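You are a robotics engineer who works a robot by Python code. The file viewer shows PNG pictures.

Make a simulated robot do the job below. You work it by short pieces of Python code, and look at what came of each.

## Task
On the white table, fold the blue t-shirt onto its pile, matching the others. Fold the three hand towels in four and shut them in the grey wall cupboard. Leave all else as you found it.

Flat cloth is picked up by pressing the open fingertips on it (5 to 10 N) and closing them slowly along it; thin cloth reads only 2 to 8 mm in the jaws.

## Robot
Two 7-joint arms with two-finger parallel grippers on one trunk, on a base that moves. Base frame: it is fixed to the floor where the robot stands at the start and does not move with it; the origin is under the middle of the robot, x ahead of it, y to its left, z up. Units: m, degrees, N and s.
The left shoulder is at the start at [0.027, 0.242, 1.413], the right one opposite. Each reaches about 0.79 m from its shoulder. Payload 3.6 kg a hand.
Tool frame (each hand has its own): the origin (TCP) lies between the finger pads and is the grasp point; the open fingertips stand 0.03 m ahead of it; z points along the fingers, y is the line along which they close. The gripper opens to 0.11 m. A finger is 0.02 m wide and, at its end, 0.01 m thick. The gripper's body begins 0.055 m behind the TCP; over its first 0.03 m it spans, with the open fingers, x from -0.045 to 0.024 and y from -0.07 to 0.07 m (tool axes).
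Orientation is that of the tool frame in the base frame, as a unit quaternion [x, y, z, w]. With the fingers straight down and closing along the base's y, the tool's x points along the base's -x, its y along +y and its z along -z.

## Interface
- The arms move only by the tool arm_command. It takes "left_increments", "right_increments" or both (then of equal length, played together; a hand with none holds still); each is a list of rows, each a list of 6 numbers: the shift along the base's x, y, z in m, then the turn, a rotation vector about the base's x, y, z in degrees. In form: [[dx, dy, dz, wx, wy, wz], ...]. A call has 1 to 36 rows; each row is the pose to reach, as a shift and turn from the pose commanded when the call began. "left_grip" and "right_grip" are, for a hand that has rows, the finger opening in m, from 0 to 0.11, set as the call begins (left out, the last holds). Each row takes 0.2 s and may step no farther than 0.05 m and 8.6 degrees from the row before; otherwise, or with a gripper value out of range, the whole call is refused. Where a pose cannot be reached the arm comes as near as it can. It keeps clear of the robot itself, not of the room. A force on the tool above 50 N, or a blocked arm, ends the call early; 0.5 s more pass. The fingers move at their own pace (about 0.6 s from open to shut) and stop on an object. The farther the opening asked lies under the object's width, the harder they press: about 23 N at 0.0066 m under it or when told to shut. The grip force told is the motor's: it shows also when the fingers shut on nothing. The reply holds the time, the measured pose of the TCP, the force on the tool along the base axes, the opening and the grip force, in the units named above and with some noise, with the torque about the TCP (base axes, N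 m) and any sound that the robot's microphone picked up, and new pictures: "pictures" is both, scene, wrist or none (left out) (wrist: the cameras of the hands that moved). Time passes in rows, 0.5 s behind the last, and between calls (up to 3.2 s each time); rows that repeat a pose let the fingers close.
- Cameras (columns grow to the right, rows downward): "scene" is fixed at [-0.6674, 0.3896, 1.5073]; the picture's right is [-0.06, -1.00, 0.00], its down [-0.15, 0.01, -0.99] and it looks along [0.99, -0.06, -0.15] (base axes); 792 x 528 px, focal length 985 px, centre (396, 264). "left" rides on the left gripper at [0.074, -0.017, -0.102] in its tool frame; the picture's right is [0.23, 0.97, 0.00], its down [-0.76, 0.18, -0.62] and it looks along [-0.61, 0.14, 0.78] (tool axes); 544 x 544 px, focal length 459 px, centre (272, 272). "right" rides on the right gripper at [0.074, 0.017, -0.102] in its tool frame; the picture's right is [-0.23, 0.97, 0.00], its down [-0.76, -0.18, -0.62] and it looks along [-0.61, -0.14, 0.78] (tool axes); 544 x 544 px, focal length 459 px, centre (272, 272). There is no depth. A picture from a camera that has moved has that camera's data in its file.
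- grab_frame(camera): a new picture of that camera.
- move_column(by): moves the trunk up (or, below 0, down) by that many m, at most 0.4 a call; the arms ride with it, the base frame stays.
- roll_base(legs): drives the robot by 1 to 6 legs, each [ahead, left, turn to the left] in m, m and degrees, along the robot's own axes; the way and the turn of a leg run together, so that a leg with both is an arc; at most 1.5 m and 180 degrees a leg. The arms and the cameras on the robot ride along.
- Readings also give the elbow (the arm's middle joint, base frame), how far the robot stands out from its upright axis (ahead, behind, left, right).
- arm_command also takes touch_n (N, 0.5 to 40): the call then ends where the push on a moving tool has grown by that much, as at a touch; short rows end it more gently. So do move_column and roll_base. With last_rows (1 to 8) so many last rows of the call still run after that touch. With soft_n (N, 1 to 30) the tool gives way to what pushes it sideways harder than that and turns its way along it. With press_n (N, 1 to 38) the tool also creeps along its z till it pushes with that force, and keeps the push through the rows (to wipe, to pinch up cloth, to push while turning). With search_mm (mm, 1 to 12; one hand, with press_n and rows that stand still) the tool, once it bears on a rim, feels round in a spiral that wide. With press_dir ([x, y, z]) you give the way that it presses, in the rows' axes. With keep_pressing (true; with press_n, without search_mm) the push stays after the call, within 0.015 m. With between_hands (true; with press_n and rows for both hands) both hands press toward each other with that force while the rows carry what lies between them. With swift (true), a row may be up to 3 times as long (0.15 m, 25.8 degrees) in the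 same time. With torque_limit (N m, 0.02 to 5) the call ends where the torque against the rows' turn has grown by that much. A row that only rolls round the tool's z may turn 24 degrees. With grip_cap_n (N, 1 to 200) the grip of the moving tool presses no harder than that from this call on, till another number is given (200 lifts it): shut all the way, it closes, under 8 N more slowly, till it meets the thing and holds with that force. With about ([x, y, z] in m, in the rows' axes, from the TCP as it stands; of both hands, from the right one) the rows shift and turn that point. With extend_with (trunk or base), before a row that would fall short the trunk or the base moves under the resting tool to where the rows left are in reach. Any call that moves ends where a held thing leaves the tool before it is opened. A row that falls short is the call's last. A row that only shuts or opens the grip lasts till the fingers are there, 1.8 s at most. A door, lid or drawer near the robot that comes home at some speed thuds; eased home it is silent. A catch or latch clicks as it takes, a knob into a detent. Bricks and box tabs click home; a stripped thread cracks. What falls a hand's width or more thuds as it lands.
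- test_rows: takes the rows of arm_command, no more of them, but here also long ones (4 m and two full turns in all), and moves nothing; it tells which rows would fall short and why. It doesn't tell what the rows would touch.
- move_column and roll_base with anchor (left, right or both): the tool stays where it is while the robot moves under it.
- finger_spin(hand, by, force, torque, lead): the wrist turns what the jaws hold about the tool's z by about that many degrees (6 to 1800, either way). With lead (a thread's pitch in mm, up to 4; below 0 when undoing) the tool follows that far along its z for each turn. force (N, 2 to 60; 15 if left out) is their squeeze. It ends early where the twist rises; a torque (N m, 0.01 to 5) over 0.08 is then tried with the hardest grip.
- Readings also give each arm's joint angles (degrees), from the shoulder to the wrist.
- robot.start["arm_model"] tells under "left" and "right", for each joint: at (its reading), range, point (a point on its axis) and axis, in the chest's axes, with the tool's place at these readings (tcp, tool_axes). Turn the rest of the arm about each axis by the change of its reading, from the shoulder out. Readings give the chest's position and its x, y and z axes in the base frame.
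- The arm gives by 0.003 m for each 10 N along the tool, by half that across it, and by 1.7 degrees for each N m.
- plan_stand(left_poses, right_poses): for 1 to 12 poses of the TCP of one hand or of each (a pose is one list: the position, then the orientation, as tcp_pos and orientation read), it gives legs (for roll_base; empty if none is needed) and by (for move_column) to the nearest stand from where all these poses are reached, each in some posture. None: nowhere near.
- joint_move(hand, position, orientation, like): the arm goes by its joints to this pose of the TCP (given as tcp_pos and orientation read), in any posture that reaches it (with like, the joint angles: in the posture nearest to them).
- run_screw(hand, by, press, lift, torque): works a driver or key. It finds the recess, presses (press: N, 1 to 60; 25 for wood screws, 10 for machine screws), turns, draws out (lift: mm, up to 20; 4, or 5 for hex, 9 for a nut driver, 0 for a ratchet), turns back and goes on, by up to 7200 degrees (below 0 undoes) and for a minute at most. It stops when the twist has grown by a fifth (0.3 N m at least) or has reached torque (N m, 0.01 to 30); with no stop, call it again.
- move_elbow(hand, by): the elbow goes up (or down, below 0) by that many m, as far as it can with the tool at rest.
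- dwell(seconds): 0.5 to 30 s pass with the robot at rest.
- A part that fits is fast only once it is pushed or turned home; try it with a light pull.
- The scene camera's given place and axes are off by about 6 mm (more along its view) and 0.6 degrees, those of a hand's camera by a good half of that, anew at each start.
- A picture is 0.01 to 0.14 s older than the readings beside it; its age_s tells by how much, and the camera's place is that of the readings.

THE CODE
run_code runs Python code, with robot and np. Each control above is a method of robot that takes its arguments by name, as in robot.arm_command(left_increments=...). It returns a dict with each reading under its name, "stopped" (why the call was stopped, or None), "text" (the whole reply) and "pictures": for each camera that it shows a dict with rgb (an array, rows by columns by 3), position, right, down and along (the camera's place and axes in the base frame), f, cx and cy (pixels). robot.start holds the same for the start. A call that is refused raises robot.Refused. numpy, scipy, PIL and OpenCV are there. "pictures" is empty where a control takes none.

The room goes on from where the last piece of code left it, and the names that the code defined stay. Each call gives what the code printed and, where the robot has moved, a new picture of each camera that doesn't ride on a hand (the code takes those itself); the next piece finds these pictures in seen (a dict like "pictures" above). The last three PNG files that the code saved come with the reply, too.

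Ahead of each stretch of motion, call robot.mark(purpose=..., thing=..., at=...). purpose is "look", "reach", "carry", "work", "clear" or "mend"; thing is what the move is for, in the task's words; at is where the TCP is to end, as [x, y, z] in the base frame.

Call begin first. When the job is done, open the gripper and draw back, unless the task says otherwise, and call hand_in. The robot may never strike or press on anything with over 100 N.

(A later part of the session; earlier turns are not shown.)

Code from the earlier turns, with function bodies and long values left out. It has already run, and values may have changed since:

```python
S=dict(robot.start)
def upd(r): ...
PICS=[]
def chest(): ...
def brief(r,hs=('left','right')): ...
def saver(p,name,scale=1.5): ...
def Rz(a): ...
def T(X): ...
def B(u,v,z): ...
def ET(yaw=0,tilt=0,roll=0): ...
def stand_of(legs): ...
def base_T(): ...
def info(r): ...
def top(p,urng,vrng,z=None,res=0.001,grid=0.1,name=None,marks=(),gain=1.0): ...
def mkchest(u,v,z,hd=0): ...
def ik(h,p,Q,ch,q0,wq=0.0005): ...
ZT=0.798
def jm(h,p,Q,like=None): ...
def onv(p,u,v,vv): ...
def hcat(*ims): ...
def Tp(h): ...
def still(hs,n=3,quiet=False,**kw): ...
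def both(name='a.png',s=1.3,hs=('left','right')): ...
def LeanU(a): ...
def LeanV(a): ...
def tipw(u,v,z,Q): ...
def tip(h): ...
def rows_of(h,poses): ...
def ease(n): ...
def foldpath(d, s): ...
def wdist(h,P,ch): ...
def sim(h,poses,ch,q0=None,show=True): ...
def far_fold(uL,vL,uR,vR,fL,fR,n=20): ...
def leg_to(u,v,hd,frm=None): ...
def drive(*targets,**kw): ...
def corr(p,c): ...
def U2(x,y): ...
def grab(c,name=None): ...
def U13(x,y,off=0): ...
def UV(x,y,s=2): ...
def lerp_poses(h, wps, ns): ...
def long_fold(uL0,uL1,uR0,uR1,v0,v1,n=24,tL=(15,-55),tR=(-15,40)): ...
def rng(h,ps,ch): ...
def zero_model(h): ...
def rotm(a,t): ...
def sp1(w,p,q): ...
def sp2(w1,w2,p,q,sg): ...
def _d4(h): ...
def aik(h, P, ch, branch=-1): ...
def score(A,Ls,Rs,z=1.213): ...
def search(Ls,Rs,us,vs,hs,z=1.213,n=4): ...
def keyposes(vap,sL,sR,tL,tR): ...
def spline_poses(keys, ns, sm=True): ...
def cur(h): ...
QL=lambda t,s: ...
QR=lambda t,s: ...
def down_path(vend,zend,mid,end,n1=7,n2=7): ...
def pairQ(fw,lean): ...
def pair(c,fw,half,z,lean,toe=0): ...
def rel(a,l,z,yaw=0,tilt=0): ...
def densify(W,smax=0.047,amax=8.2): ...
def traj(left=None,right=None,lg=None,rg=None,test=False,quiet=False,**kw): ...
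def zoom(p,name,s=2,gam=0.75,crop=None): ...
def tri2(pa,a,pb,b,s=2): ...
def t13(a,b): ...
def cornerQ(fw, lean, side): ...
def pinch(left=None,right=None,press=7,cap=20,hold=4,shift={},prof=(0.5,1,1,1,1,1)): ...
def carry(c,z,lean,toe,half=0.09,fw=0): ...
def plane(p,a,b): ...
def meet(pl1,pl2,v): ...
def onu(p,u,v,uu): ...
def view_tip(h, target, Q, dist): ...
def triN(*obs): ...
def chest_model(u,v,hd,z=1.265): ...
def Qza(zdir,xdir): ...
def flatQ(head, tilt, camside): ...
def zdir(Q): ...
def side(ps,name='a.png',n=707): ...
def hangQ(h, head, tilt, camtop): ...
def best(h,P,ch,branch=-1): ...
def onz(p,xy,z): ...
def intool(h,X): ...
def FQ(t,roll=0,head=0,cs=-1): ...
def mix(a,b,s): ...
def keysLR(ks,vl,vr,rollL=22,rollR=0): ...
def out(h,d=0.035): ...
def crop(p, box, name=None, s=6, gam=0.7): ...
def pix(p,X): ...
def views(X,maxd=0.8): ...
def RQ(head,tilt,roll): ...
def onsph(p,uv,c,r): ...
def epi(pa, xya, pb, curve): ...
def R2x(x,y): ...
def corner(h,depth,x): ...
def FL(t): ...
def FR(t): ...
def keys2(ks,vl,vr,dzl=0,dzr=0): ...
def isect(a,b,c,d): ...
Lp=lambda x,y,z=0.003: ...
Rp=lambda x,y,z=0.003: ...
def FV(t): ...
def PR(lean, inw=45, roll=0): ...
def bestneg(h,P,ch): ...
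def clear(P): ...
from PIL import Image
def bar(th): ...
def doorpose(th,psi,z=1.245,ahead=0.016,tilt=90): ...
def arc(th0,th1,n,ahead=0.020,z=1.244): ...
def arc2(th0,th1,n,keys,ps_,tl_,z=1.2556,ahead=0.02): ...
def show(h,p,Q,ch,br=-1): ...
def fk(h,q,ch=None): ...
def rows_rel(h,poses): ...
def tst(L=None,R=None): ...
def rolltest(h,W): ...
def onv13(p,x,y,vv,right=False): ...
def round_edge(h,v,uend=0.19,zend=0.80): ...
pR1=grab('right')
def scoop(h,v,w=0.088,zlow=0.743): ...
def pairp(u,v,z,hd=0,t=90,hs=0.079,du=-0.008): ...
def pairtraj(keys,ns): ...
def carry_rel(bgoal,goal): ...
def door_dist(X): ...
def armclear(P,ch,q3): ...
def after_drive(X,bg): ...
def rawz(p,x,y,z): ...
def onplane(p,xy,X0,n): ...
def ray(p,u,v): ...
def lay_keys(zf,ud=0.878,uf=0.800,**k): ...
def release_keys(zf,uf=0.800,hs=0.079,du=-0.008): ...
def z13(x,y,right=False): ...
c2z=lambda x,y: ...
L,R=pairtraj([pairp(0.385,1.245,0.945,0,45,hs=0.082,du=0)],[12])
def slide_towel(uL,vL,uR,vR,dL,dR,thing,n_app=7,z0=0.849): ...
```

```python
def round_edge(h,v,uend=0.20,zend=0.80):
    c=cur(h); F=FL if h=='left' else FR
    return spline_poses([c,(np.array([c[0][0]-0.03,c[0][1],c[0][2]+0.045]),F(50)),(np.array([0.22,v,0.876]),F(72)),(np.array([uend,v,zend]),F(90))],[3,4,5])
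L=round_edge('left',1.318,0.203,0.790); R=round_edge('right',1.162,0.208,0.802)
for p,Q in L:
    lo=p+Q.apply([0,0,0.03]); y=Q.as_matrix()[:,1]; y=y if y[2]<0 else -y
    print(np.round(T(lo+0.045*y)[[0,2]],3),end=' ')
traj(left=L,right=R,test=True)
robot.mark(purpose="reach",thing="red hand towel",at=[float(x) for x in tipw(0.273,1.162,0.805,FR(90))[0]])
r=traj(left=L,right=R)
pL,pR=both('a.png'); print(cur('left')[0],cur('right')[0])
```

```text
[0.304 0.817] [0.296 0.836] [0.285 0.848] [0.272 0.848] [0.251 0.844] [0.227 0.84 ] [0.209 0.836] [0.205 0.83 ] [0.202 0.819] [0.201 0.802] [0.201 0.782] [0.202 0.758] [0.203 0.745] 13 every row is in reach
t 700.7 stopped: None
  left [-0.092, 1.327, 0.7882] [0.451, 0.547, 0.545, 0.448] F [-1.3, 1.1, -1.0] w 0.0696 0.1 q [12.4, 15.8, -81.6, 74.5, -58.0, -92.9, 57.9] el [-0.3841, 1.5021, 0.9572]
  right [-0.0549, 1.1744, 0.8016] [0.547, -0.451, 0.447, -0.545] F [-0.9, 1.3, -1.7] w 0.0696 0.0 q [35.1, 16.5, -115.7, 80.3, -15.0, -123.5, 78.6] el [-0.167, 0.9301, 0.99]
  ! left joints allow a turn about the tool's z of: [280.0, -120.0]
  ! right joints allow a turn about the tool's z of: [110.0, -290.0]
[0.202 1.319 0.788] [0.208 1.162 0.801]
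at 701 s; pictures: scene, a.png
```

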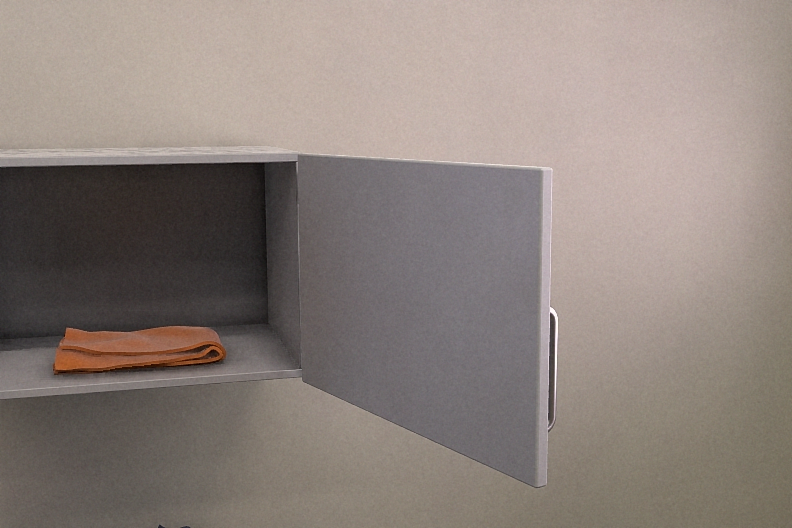

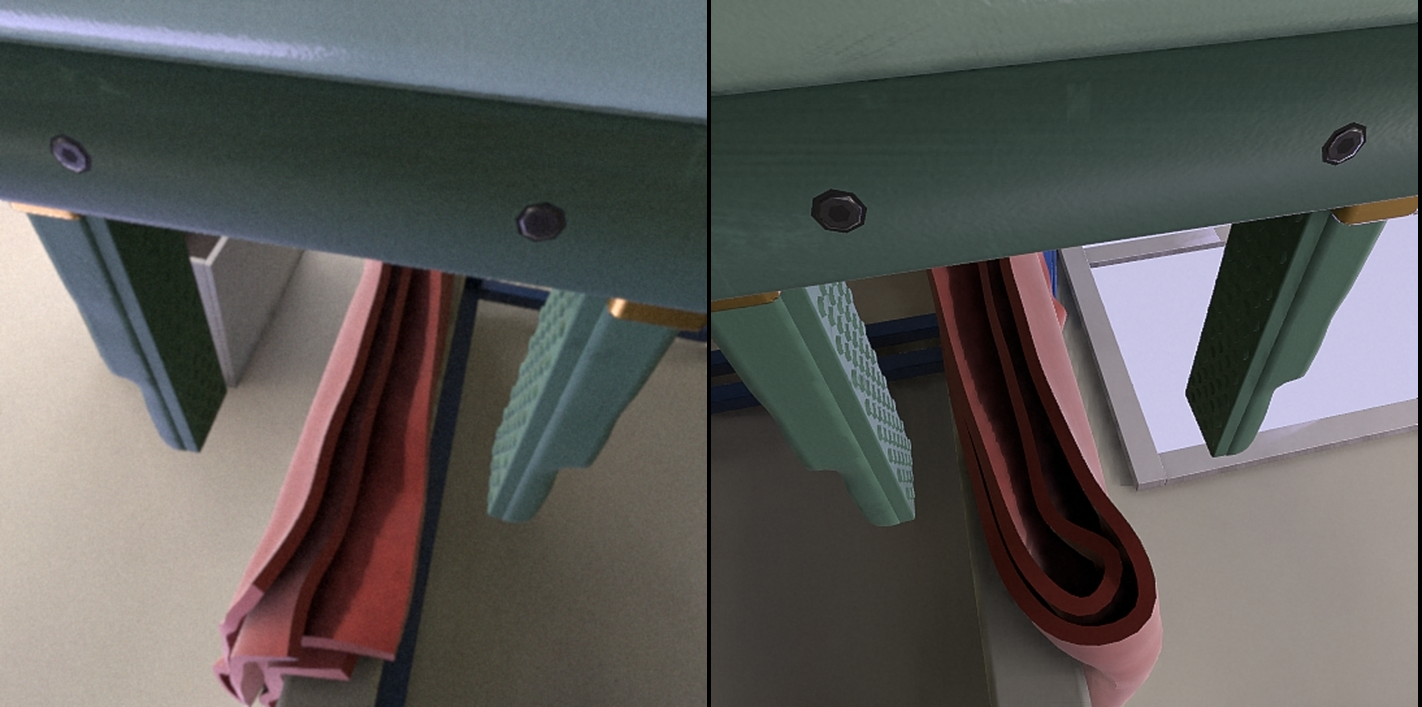

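```python
print([np.round(onv13(pL,*xy,1.352),3) for xy in [(392,657),(348,678),(296,657),(258,588)]])
L=spline_poses([cur('left'),(np.array([0.2735,1.318,0.792]),FL(90))],[5]); R=spline_poses([cur('right'),(np.array([0.2735,1.162,0.805]),FR(90))],[5])
r=traj(left=L,right=R)
pL,pR=both('a.png'); print(cur('left')[0],cur('right')[0])
```

```text
[array([0.252, 1.352, 0.768]), array([0.298, 1.352, 0.78 ]), array([0.285, 1.352, 0.798]), array([0.216, 1.352, 0.801])]
t 702.3 stopped: None
  left [-0.0215, 1.3403, 0.792] [0.448, 0.551, 0.546, 0.444] F [-1.1, 1.0, -1.3] w 0.0696 0.1 q [20.4, 13.0, -80.8, 68.2, -54.4, -86.7, 57.3] el [-0.3381, 1.4961, 0.964]
  right [0.0086, 1.1869, 0.8047] [-0.548, 0.446, -0.448, 0.548] F [-1.0, 1.5, -1.6] w 0.0696 0.0 q [42.3, 14.4, -117.3, 74.4, -13.1, -114.9, 78.1] el [-0.1361, 0.9469, 1.008]
  ! left joints allow a turn about the tool's z of: [270.0, -120.0]
  ! right joints allow a turn about the tool's z of: [120.0, -280.0]
[0.274 1.318 0.792] [0.273 1.162 0.805]
at 702 s; pictures: scene, a.png
```

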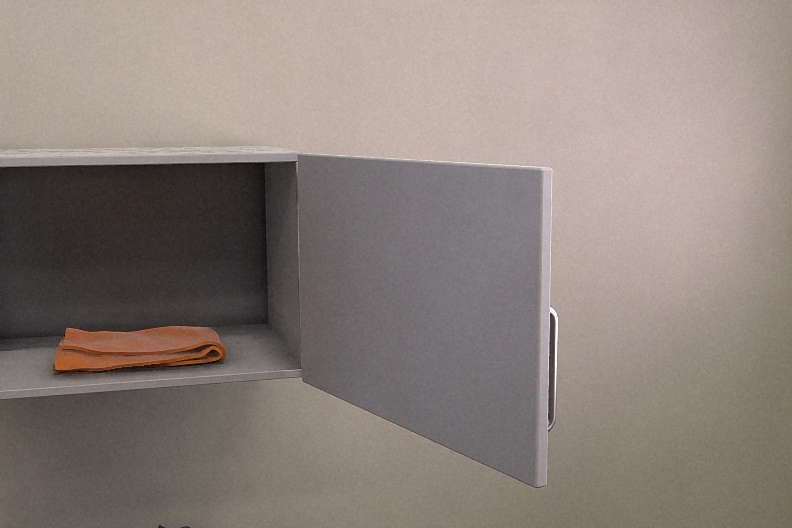

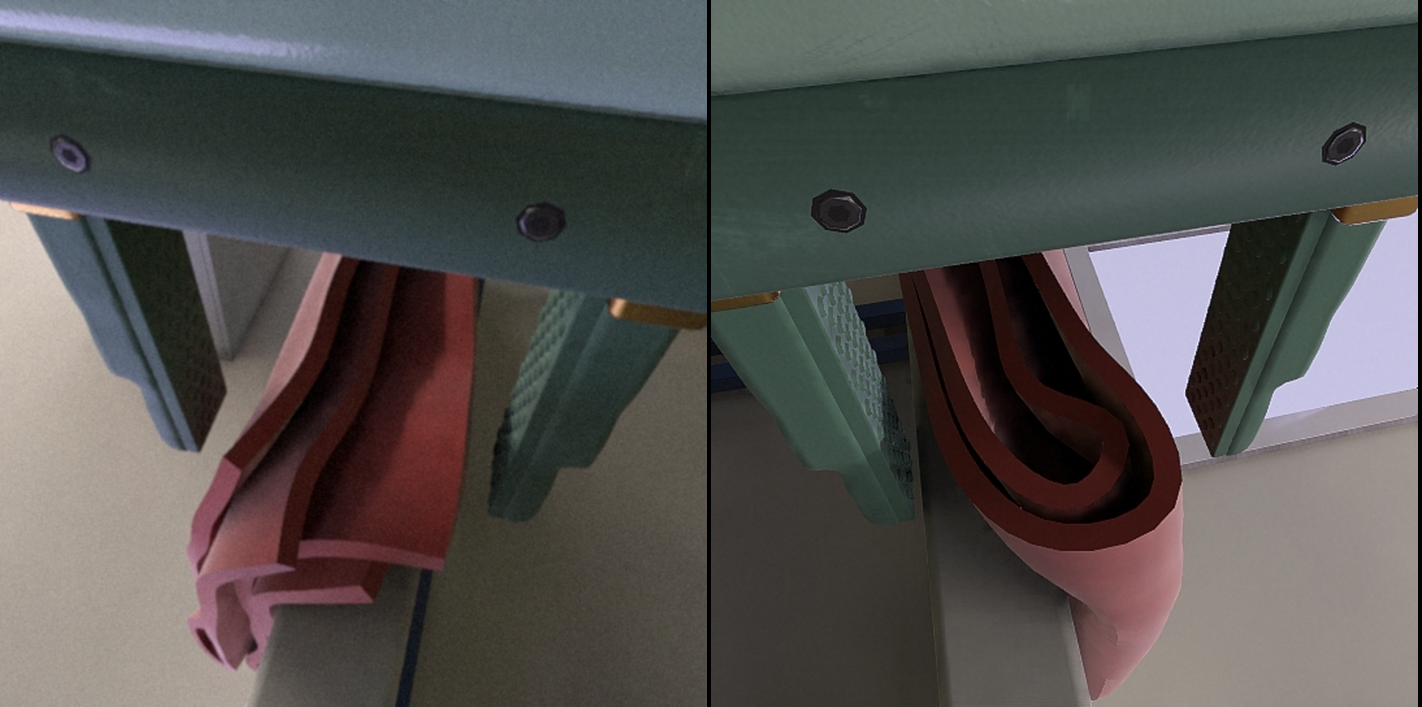

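```python
L=spline_poses([cur('left'),(np.array([0.267,1.318,0.807]),FL(90))],[2]); L=L+[L[-1]]*2
R=spline_poses([cur('right'),(np.array([0.272,1.162,0.807]),FR(90))],[2]); R=R+[R[-1]]*2
r=traj(left=L,right=R,lg=0.0,rg=0.0,grip_cap_n=22)
pL,pR=both('a.png'); print(cur('left')[0],cur('right')[0])
```

```text
t 703.5 stopped: None
  left [-0.0199, 1.3412, 0.7919] [0.462, 0.556, 0.537, 0.434] F [21.4, -4.8, -41.8] w 0.0438 23.1 q [20.2, 14.6, -80.8, 71.9, -52.9, -85.7, 53.6] el [-0.3411, 1.5039, 0.965]
  right [0.0101, 1.1876, 0.7932] [0.564, -0.457, 0.437, -0.531] F [0.5, 10.3, -39.8] w 0.0403 22.8 q [42.2, 14.4, -117.6, 75.0, -11.8, -113.3, 76.8] el [-0.1361, 0.9469, 1.008]
  ! left joints allow a turn about the tool's z of: [280.0, -120.0]
  ! right joints allow a turn about the tool's z of: [120.0, -280.0]
[0.276 1.319 0.791] [0.275 1.162 0.792]
at 704 s; pictures: scene, a.png
```

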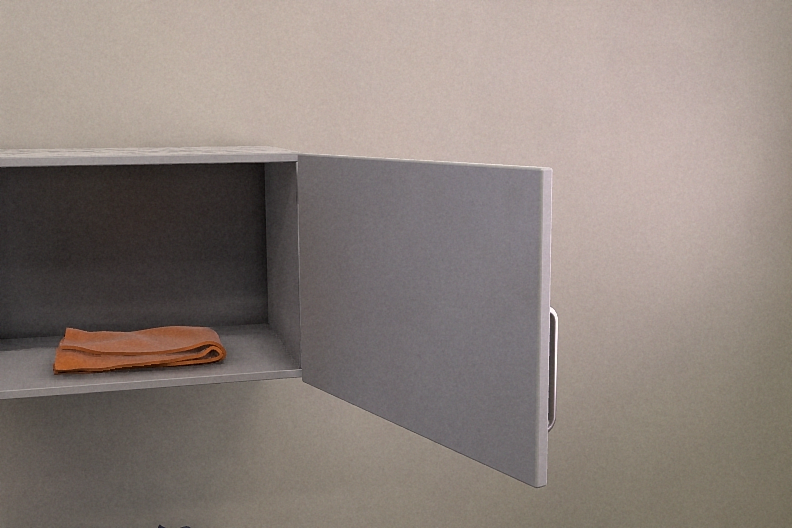

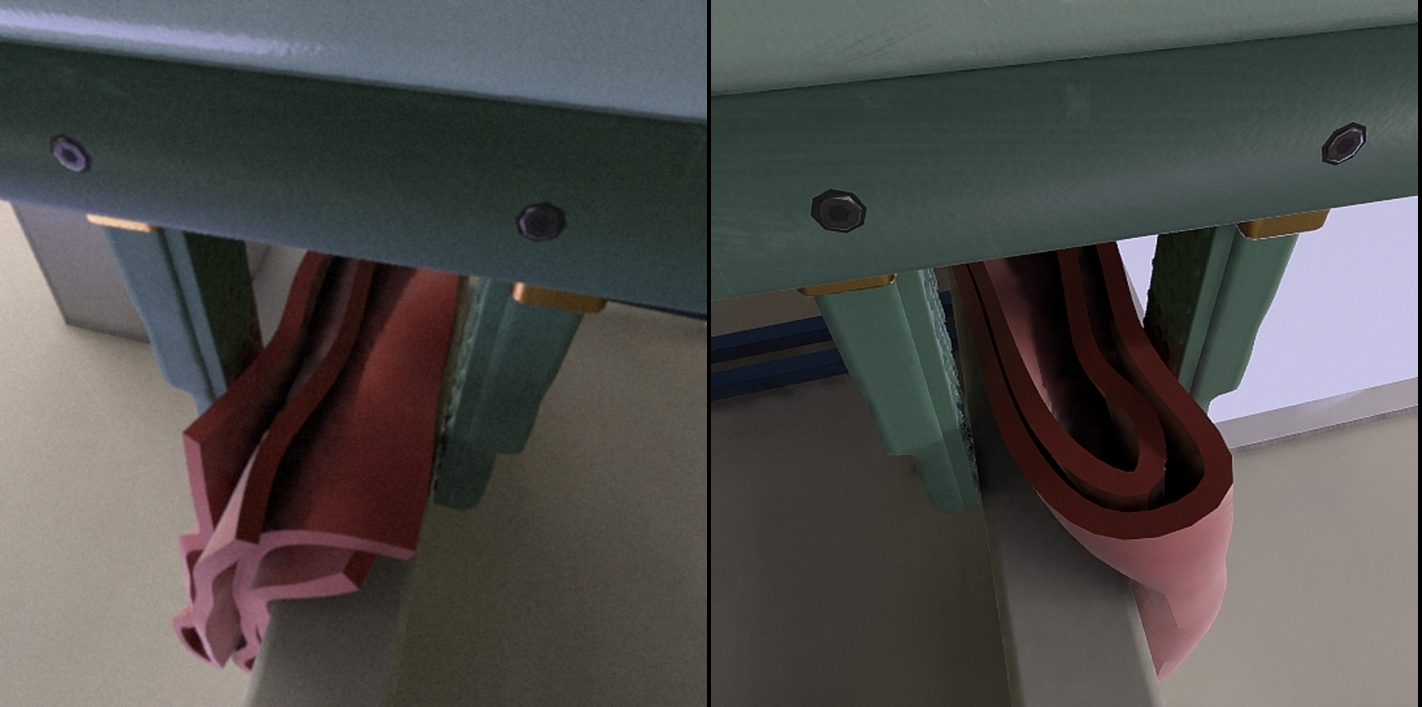

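```python
robot.mark(purpose="mend",thing="red hand towel",at=[float(x) for x in tipw(0.266,1.162,0.803,FR(90))[0]])
def d3(du,dv,dz):
    D=B(du,dv,dz)-B(0,0,0); return [float(D[0]),float(D[1]),float(dz),0,0,0]
r=robot.arm_command(left_increments=[d3(0,0,-0.012),d3(-0.001,0,-0.012),d3(-0.002,0,-0.012)],right_increments=[d3(0,0,-0.004),d3(-0.004,0,-0.004),d3(-0.007,0,-0.004)],left_grip=0.07,right_grip=0.07); upd(r); brief(r)
pL,pR=both('a.png'); print(cur('left')[0],cur('right')[0])
```

```text
t 705.8 stopped: None
  left [-0.0304, 1.3378, 0.795] [0.448, 0.544, 0.549, 0.45] F [-1.0, 1.0, -1.3] w 0.0699 0.1 q [19.3, 13.7, -80.8, 69.6, -55.8, -87.5, 57.3] el [-0.345, 1.4979, 0.9629]
  right [0.0012, 1.1857, 0.8033] [0.547, -0.448, 0.448, -0.547] F [-0.7, 1.4, -1.6] w 0.0702 0.0 q [41.2, 14.6, -116.8, 74.9, -13.7, -115.7, 78.0] el [-0.1409, 0.945, 1.005]
  ! left joints allow a turn about the tool's z of: [270.0, -120.0]
  ! right joints allow a turn about the tool's z of: [110.0, -280.0]
[0.265 1.317 0.795] [0.266 1.162 0.803]
at 706 s; pictures: scene, a.png
```

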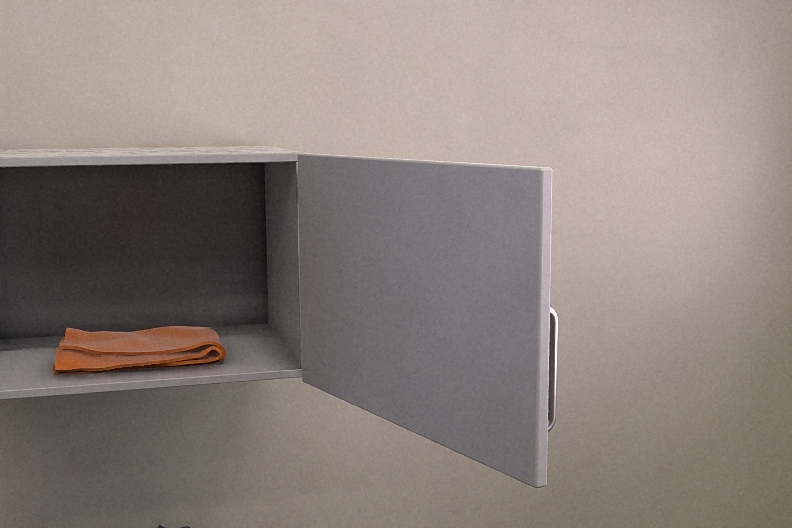

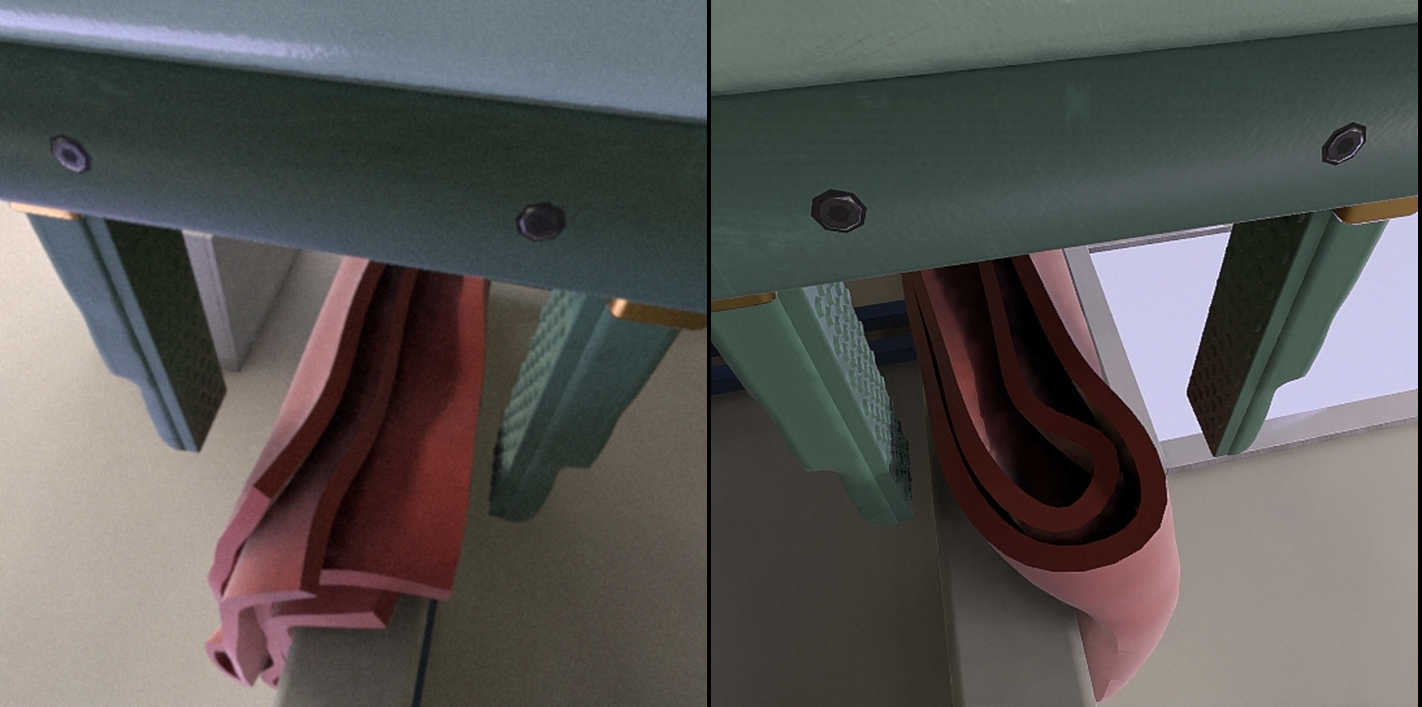

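```python
ids=[i for i,p in enumerate(PICS) if i>=len(PICS)-12]
for i in ids: print(i,np.round(T(np.array(PICS[i]['position'])),3))
import cv2
def strip(p,name):
    im=np.asarray(Image.fromarray(p['rgb']).rotate(180)); return im
ims=[strip(PICS[i],'') for i in ids[-8:]]
Image.fromarray(np.vstack([np.hstack([cv2.resize(im[424:544,150:380],None,fx=3,fy=3,interpolation=cv2.INTER_CUBIC) for im in (ims[0],ims[1])]),np.hstack([cv2.resize(im[424:544,150:380],None,fx=3,fy=3,interpolation=cv2.INTER_CUBIC) for im in (ims[2],ims[3])])])).save('c.png')
top(PICS[ids[-12]],(0.2,0.6),(1.1,1.45),z=ZT,res=0.0005,grid=0.05,name='t.png') if False else None
print(views((0.277,1.25,ZT),maxd=0.7)[-12:])
```

```text
269 [0.279 1.397 1.024]
270 [0.283 1.093 1.024]
271 [0.232 1.388 0.916]
272 [0.231 1.091 0.921]
273 [0.072 1.39  0.77 ]
274 [0.08  1.092 0.786]
275 [0.143 1.388 0.774]
276 [0.145 1.091 0.789]
277 [0.145 1.389 0.778]
278 [0.146 1.092 0.783]
279 [0.135 1.388 0.775]
280 [0.138 1.092 0.788]
[(58, 'left', (1011, 546), 0.58, [0.46, 1.62, 1.21]), (59, 'right', (103, 804), 0.47, [0.39, 1.02, 1.19]), (61, 'right', (48, 634), 0.43, [0.47, 1.03, 1.12]), (64, 'right', (102, 724), 0.39, [0.41, 1.06, 1.11]), (65, 'left', (1011, 545), 0.58, [0.46, 1.62, 1.21]), (67, 'left', (1010, 545), 0.58, [0.46, 1.62, 1.21]), (69, 'right', (166, 518), 0.54, [0.61, 1.05, 1.18]), (129, 'right', (305, 992), 0.42, [0.21, 0.93, 1.06]), (190, 'right', (61, 840), 0.61, [0.17, 0.71, 1.07]), (273, 'left', (557, 601), 0.25, [0.07, 1.39, 0.77]), (274, 'right', (453, 542), 0.25, [0.08, 1.09, 0.79]), (279, 'left', (592, 447), 0.2, [0.13, 1.39, 0.78])]
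at 706 s; pictures: c.png
```

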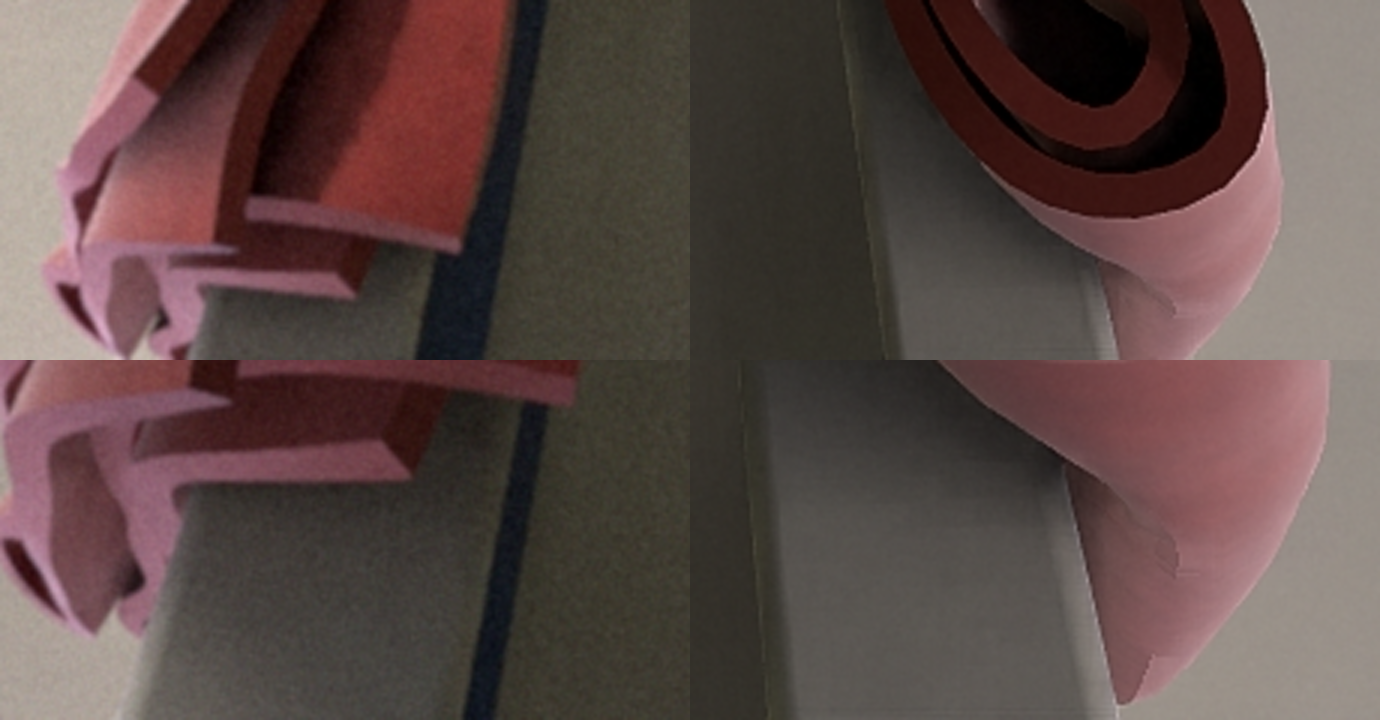

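```python
zz=lambda X,Y:(2*(150+X/3),2*(424+Y/3))
for uu in (0.262,0.266,0.270,0.274,0.278,0.282):
    o=[]
    for i,a,b in [(273,189,416),(275,118,466),(274,426,197),(276,428,79)]:
        A=onu(PICS[i],*UV(*zz(a,355)),uu); Bq=onu(PICS[i],*UV(*zz(b,355)),uu); o.append((round(float(A[2]),4),round(float(A[2]-Bq[2]),4)))
    A=onu(pR1,*UV(610,1085),uu); Bq=onu(pR1,*UV(385,1085),uu)
    print(uu,o,'orange time',round(float(A[2]-Bq[2]),4))
```

```text
0.262 [(0.7964, 0.0266), (0.7953, 0.0255), (0.7986, 0.0256), (0.7978, 0.025)] orange time 0.0243
0.266 [(0.7969, 0.0271), (0.796, 0.0264), (0.7989, 0.0262), (0.7981, 0.0259)] orange time 0.0251
0.27 [(0.7975, 0.0277), (0.7968, 0.0272), (0.7992, 0.0267), (0.7984, 0.0267)] orange time 0.0259
0.274 [(0.798, 0.0282), (0.7975, 0.0281), (0.7994, 0.0273), (0.7987, 0.0276)] orange time 0.0267
0.278 [(0.7986, 0.0288), (0.7982, 0.0289), (0.7997, 0.0279), (0.799, 0.0285)] orange time 0.0276
0.282 [(0.7992, 0.0294), (0.7989, 0.0298), (0.8, 0.0284), (0.7993, 0.0293)] orange time 0.0284
at 706 s; pictures: none, as the robot has not moved
```

```python
robot.mark(purpose="reach",thing="red hand towel",at=[float(x) for x in tipw(0.265,1.162,0.806,FR(90))[0]])
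L=spline_poses([cur('left'),(np.array([0.2635,1.318,0.806]),FL(90))],[3]); L=L+[L[-1]]
R=spline_poses([cur('right'),(np.array([0.2655,1.162,0.806]),FR(90))],[3]); R=R+[R[-1]]
r=traj(left=L,right=R,lg=0.0,rg=0.0,grip_cap_n=22)
pL,pR=both('a.png'); print(cur('left')[0],cur('right')[0])
```

```text
t 707.8 stopped: None
  left [-0.0313, 1.3382, 0.8063] [0.448, 0.549, 0.548, 0.445] F [-0.9, 0.7, -1.3] w 0.0116 22.1 q [19.0, 15.1, -80.1, 74.0, -54.4, -87.5, 53.9] el [-0.348, 1.5061, 0.9638]
  right [0.001, 1.1859, 0.8059] [0.548, -0.448, 0.448, -0.546] F [-0.5, 1.7, -0.9] w 0.0107 22.3 q [41.4, 14.9, -116.6, 75.8, -13.5, -115.8, 77.4] el [-0.139, 0.9442, 1.0058]
  ! left joints allow a turn about the tool's z of: [280.0, -120.0]
  ! right joints allow a turn about the tool's z of: [120.0, -280.0]
[0.264 1.318 0.806] [0.265 1.162 0.806]
at 708 s; pictures: scene, a.png
```

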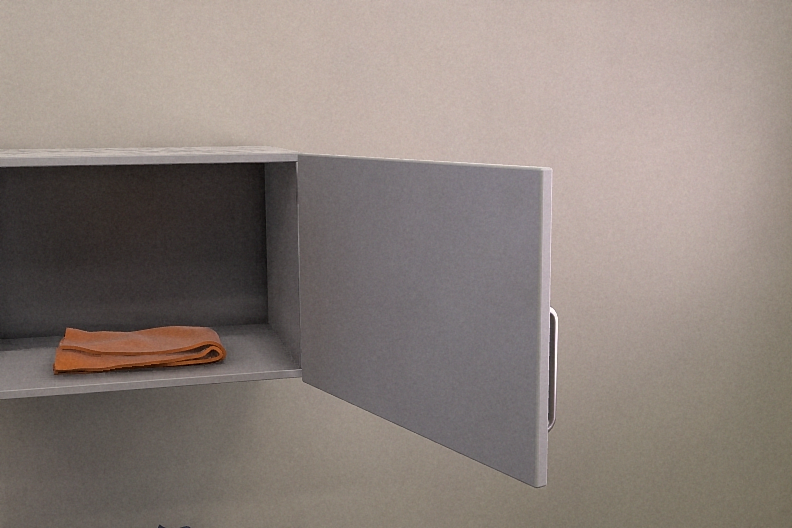

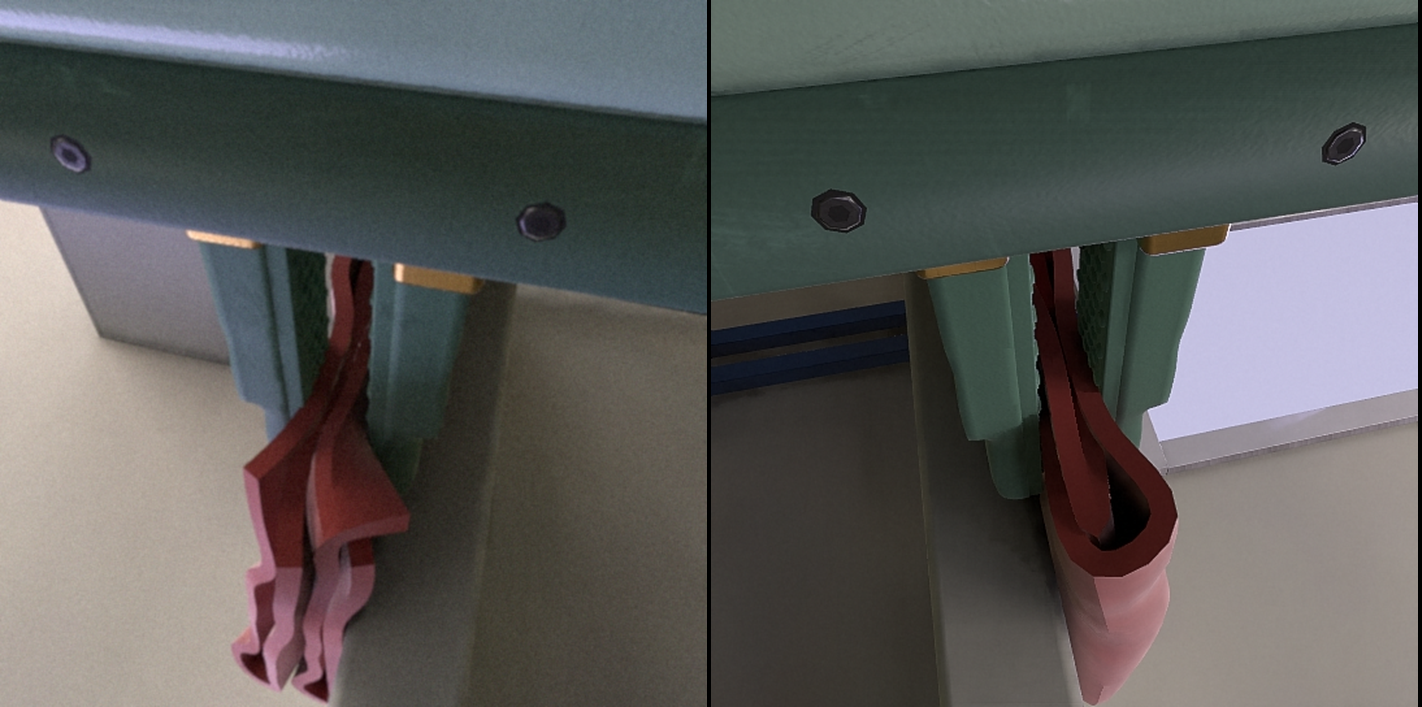

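```python
BG=(0.108,0.765,-16.5)
cc,hd=carry_rel(BG,(0.615,0.532)); hd=hd-7; print(cc,hd)
K=dict(hs=0.078,du=-0.002)
L,R=pairtraj([pairp(0.266,1.240,0.85,0,**K),pairp(0.315,1.235,0.99,1,**K),pairp(cc[0],cc[1],1.35,hd,**K)],[4,4,11])
traj(left=L,right=R,test=True)
robot.mark(purpose="carry",thing="red hand towel",at=[float(x) for x in B(0.76,0.445,1.225)])
r=traj(left=L,right=R)
pL,pR=both('a.png'); e=after_drive(T(np.array(S['right_elbow'])),BG); print(cur('left')[0],cur('right')[0],e,door_dist(e))
```

```text
[0.377 1.172] 9.600000000000001
20 every row is in reach
t 712.3 stopped: None
  left [0.0817, 1.2848, 1.351] [0.401, 0.582, 0.581, 0.403] F [-0.3, -1.9, -1.9] w 0.0116 21.9 q [62.0, -16.2, -44.6, 108.9, 0.2, -120.8, -16.0] el [-0.1409, 1.384, 1.118]
  right [0.1384, 1.141, 1.35] [0.584, -0.402, 0.4, -0.58] F [-2.0, 3.8, -1.7] w 0.0107 23.0 q [112.6, 50.7, -90.5, 128.6, 41.9, -81.6, 19.7] el [-0.0692, 0.7858, 1.3271]
  ! left joints allow a turn about the tool's z of: [230.0, -200.0]
  ! right joints allow a turn about the tool's z of: [240.0, -230.0]
[0.364 1.248 1.351] [0.391 1.096 1.35 ] [0.227 0.242 1.327] 0.08863830660102646
at 713 s; pictures: scene, a.png
```

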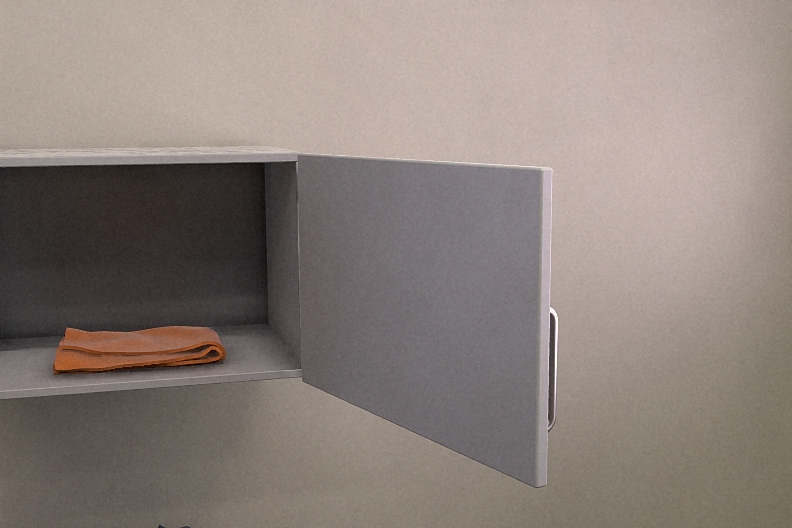

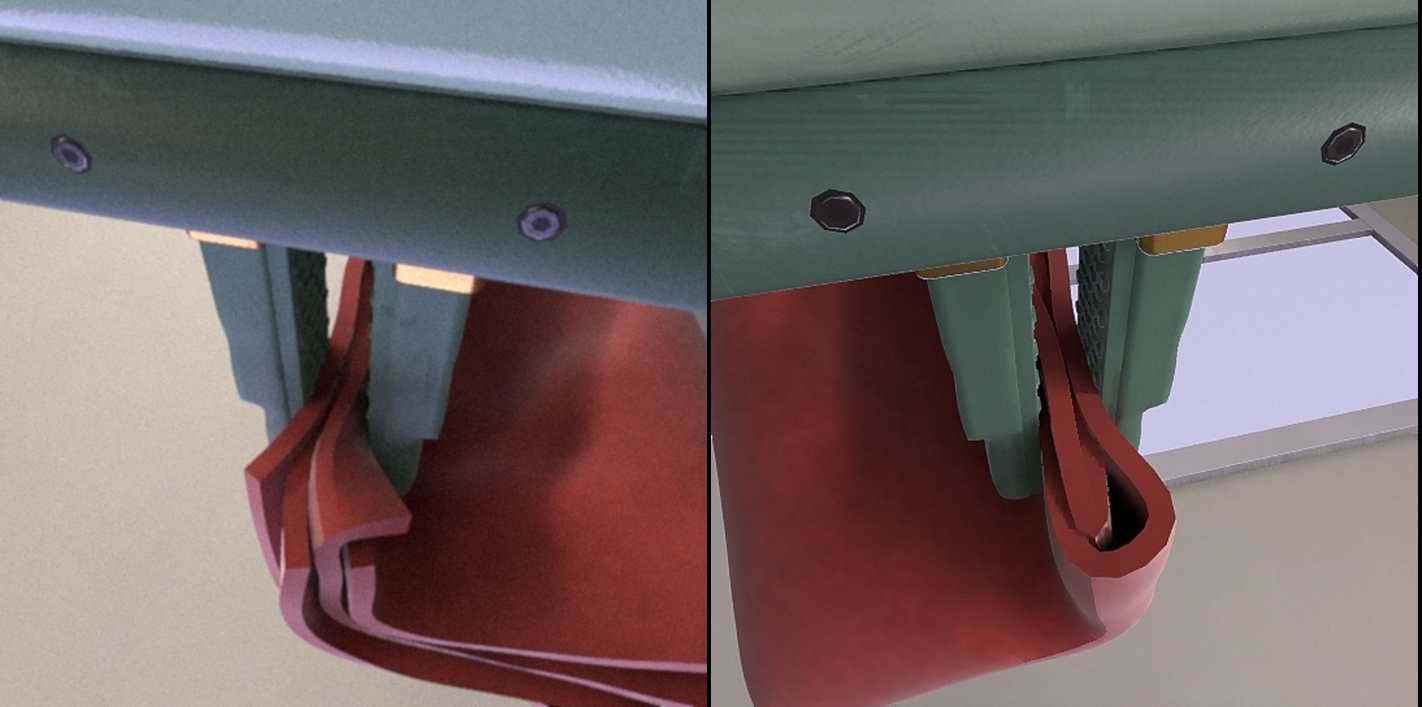

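```python
drive(BG)
pL,pR=both('a.png'); print(cur('left')[0],cur('right')[0],T(np.array(S['right_elbow'])),door_dist(T(np.array(S['right_elbow']))))
ps=grab('scene'); Image.fromarray(ps['rgb'][180:420,0:320]).resize((1280,960),Image.LANCZOS).save('s.png')
```

```text
t 717.6 stopped: None
  left [0.4573, 0.7185, 1.3508] [0.481, 0.517, 0.518, 0.483] F [-1.0, -2.0, -1.7] w 0.0116 22.2 q [61.9, -16.2, -44.6, 109.0, 0.2, -120.8, -16.0] el [0.272, 0.8778, 1.118]
  right [0.4716, 0.5646, 1.3502] [0.521, -0.479, 0.48, -0.518] F [-1.0, 4.6, -1.6] w 0.0107 23.4 q [112.5, 50.9, -90.5, 128.6, 41.2, -81.0, 19.4] el [0.1711, 0.2839, 1.327]
base (array([0.106, 0.764]), -16.4) stands out [0.57, 0.32, 0.31, 0.53]
[0.62  0.61  1.351] [0.604 0.457 1.35 ] [0.224 0.244 1.327] 0.0914996324909295
at 718 s; pictures: scene, a.png, s.png
```

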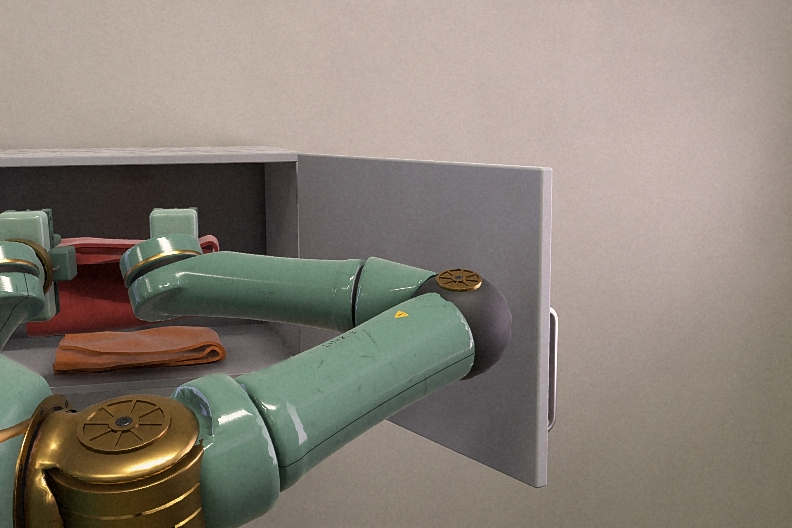

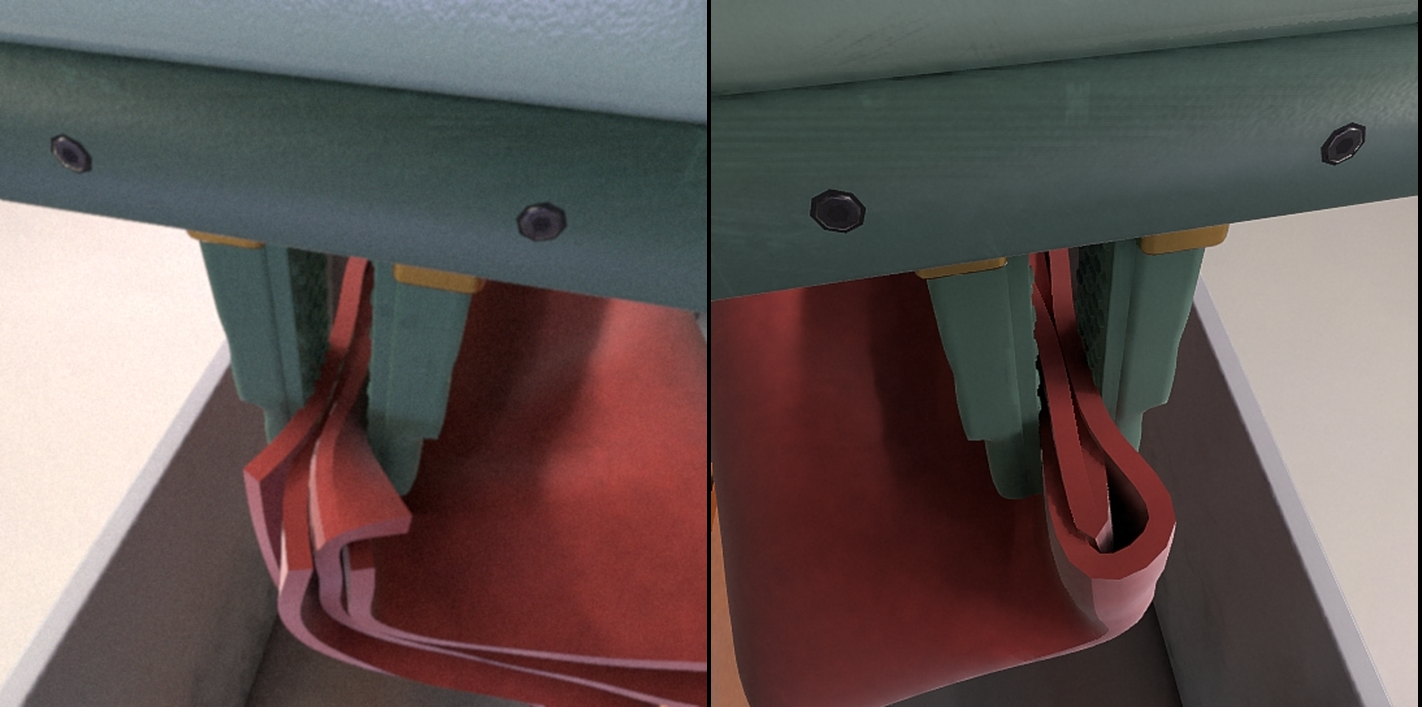

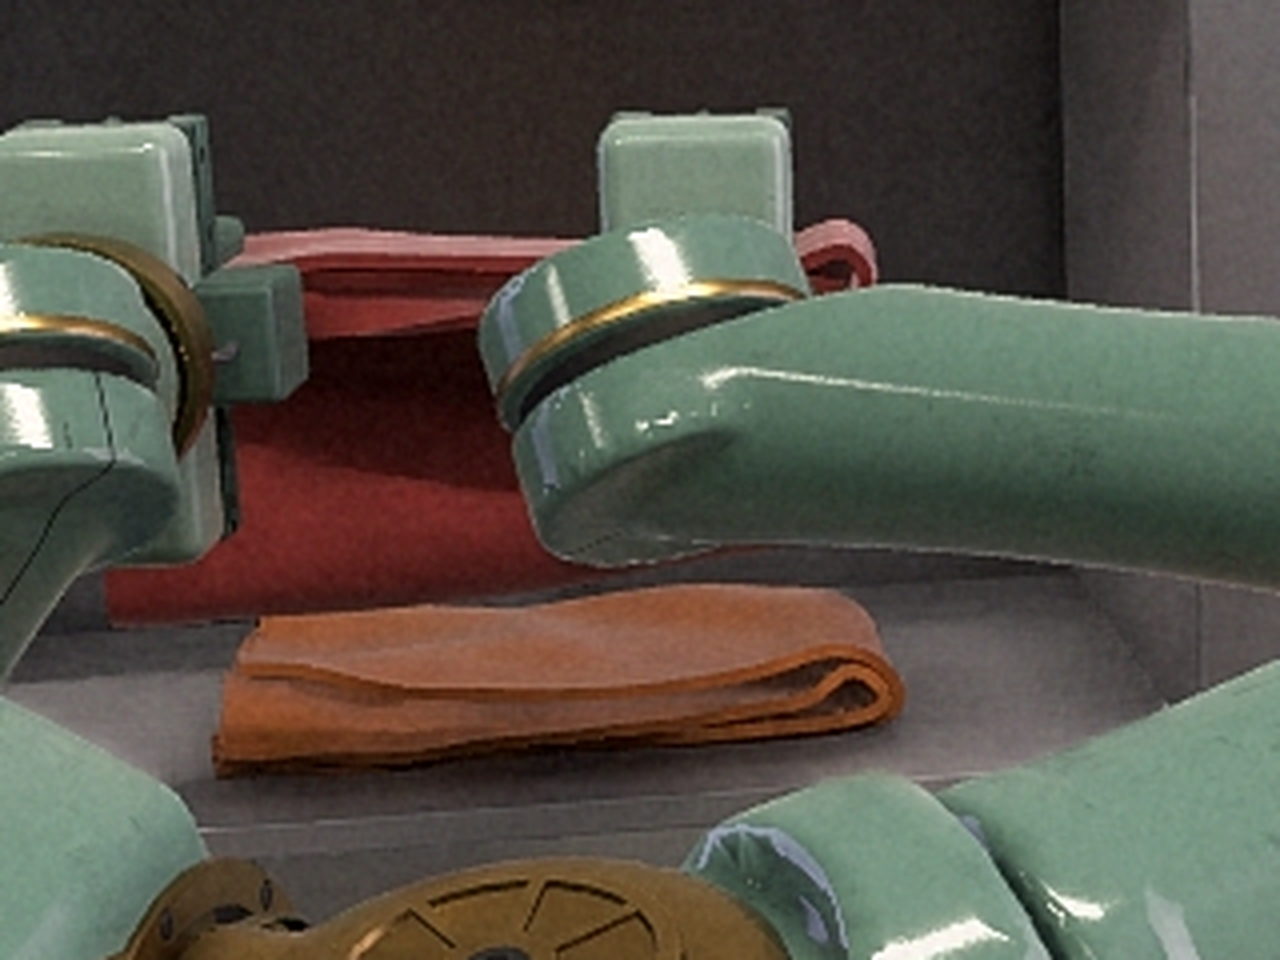

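```python
print('red end',[np.round(onu(ps,*xy,0.655),3) for xy in [(27,336),(62,335),(130,326),(185,317)]],'right loop',np.round(onu(ps,219,247,0.60),3))
print('body top',np.round(onu(ps,190,208,0.515),3))
print('orange',np.round(onu(ps,213,342,0.785),3),np.round(onu(ps,175,326,0.885),3),np.round(onu(ps,130,332,0.885),3),np.round(onu(ps,65,334,0.885),3),np.round(onu(ps,226,353,0.785),3),np.round(onu(ps,54,370,0.76),3))
tl=cur('left')[0]; hdv=np.radians(-6.9); n_=np.array([-np.sin(hdv),np.cos(hdv),0]); f_=np.array([np.cos(hdv),np.sin(hdv),0])
for off in (0.030,0.035):
    X0=tl+off*n_
    print(off,[(round(float((X-tl)@f_),3),round(float(X[2]-tl[2]),3)) for X in [onplane(pL,U13(*xy),X0,n_) for xy in [(365,570),(370,620),(450,645),(600,660),(705,665),(705,703),(310,645),(550,705)]]])
tr=cur('right')[0]
for off in (-0.035,-0.04):
    X0=tr+off*n_
    print(off,[(round(float((X-tr)@f_),3),round(float(X[2]-tr[2]),3)) for X in [onplane(pR,U13(xy[0]-711,xy[1]),X0,n_) for xy in [(1100,575),(1100,635),(1000,665),(850,705)]]])
```

```text
red end [array([0.655, 0.644, 1.243]), array([0.655, 0.604, 1.242]), array([0.655, 0.525, 1.248]), array([0.655, 0.458, 1.256])] right loop [0.6   0.418 1.35 ]
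body top [0.515 0.455 1.405]
orange [0.785 0.415 1.192] [0.885 0.462 1.196] [0.885 0.527 1.191] [0.885 0.617 1.193] [0.785 0.397 1.175] [0.76  0.624 1.173]
0.03 [(-0.002, -0.011), (0.035, -0.013), (0.04, -0.034), (0.022, -0.067), (0.008, -0.084), (0.036, -0.096), (0.082, 0.007), (0.08, -0.07)]
0.035 [(-0.017, -0.012), (0.016, -0.014), (0.02, -0.033), (0.004, -0.061), (-0.009, -0.076), (0.016, -0.087), (0.057, 0.004), (0.055, -0.064)]
-0.035 [(-0.016, 0.001), (0.029, 0.003), (0.034, -0.022), (0.036, -0.059)]
-0.04 [(-0.032, -0.001), (0.007, 0.001), (0.011, -0.021), (0.013, -0.052)]
at 718 s; pictures: none, as the robot has not moved
```

```python
VC=0.519; K=dict(hs=0.0768,du=-0.002)
def lay_keys2(zf,ud,uf,**k):
    return [pairp(ud-0.005,VC,zf+0.102,0,90,**k),pairp(ud-0.036,VC,zf+0.076,0,83,**k),pairp(uf+0.024,VC,zf+0.050,0,68,**k),pairp(uf,VC,zf+0.030,0,53,**k)]
Kin=[pairp(0.725,VC+0.002,1.348,-1,**K),pairp(0.876,VC,1.328,0,**K)]
L,R=pairtraj(Kin+lay_keys2(1.185,0.876,0.772,**K),[6,8,4,3,3,4])
traj(left=L,right=R,test=True)
```

```text
29 every row is in reach
at 718 s; pictures: scene
```

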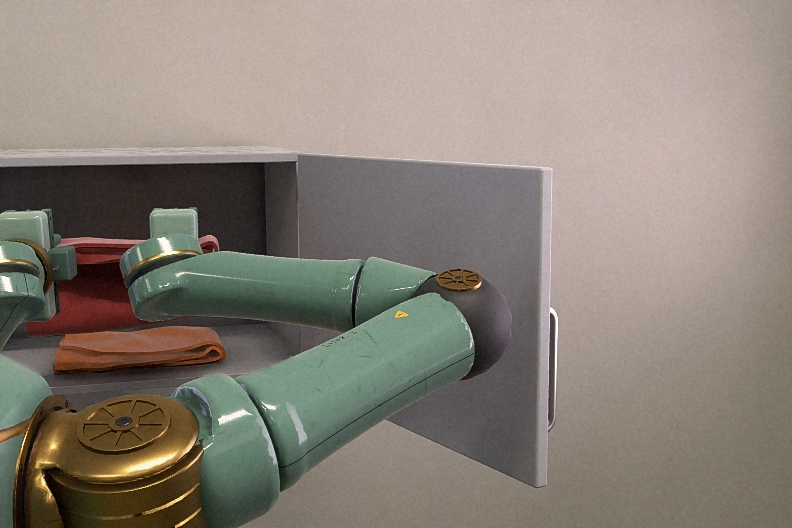

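```python
r=traj(left=L,right=R)
pL,pR=both('a.png'); print(cur('left')[0],cur('right')[0],door_dist(T(np.array(S['right_elbow']))))
crop(pL,(100,650,750,1088),'c.png',s=4,gam=0.6)
```

```text
t 724.8 stopped: None
  left [0.6139, 0.7322, 1.2327] [0.566, 0.692, 0.346, 0.283] F [-0.7, 1.1, -1.2] w 0.0107 19.9 q [75.8, -16.0, -30.9, 63.4, 24.9, -116.9, -6.6] el [0.3021, 0.8809, 1.1871]
  right [0.6464, 0.5827, 1.234] [0.692, -0.568, 0.283, -0.345] F [-0.4, 1.0, -0.3] w 0.0104 22.6 q [119.2, 22.7, -116.1, 70.7, 94.5, -43.8, -35.5] el [0.249, 0.4051, 1.3709]
  ! left joints allow a turn about the tool's z of: [190.0, -190.0]
  ! right joints allow a turn about the tool's z of: [220.0, -130.0]
[0.771 0.596 1.215] [0.773 0.443 1.216] 0.1560803882422361
at 725 s; pictures: scene, a.png, c.png
```

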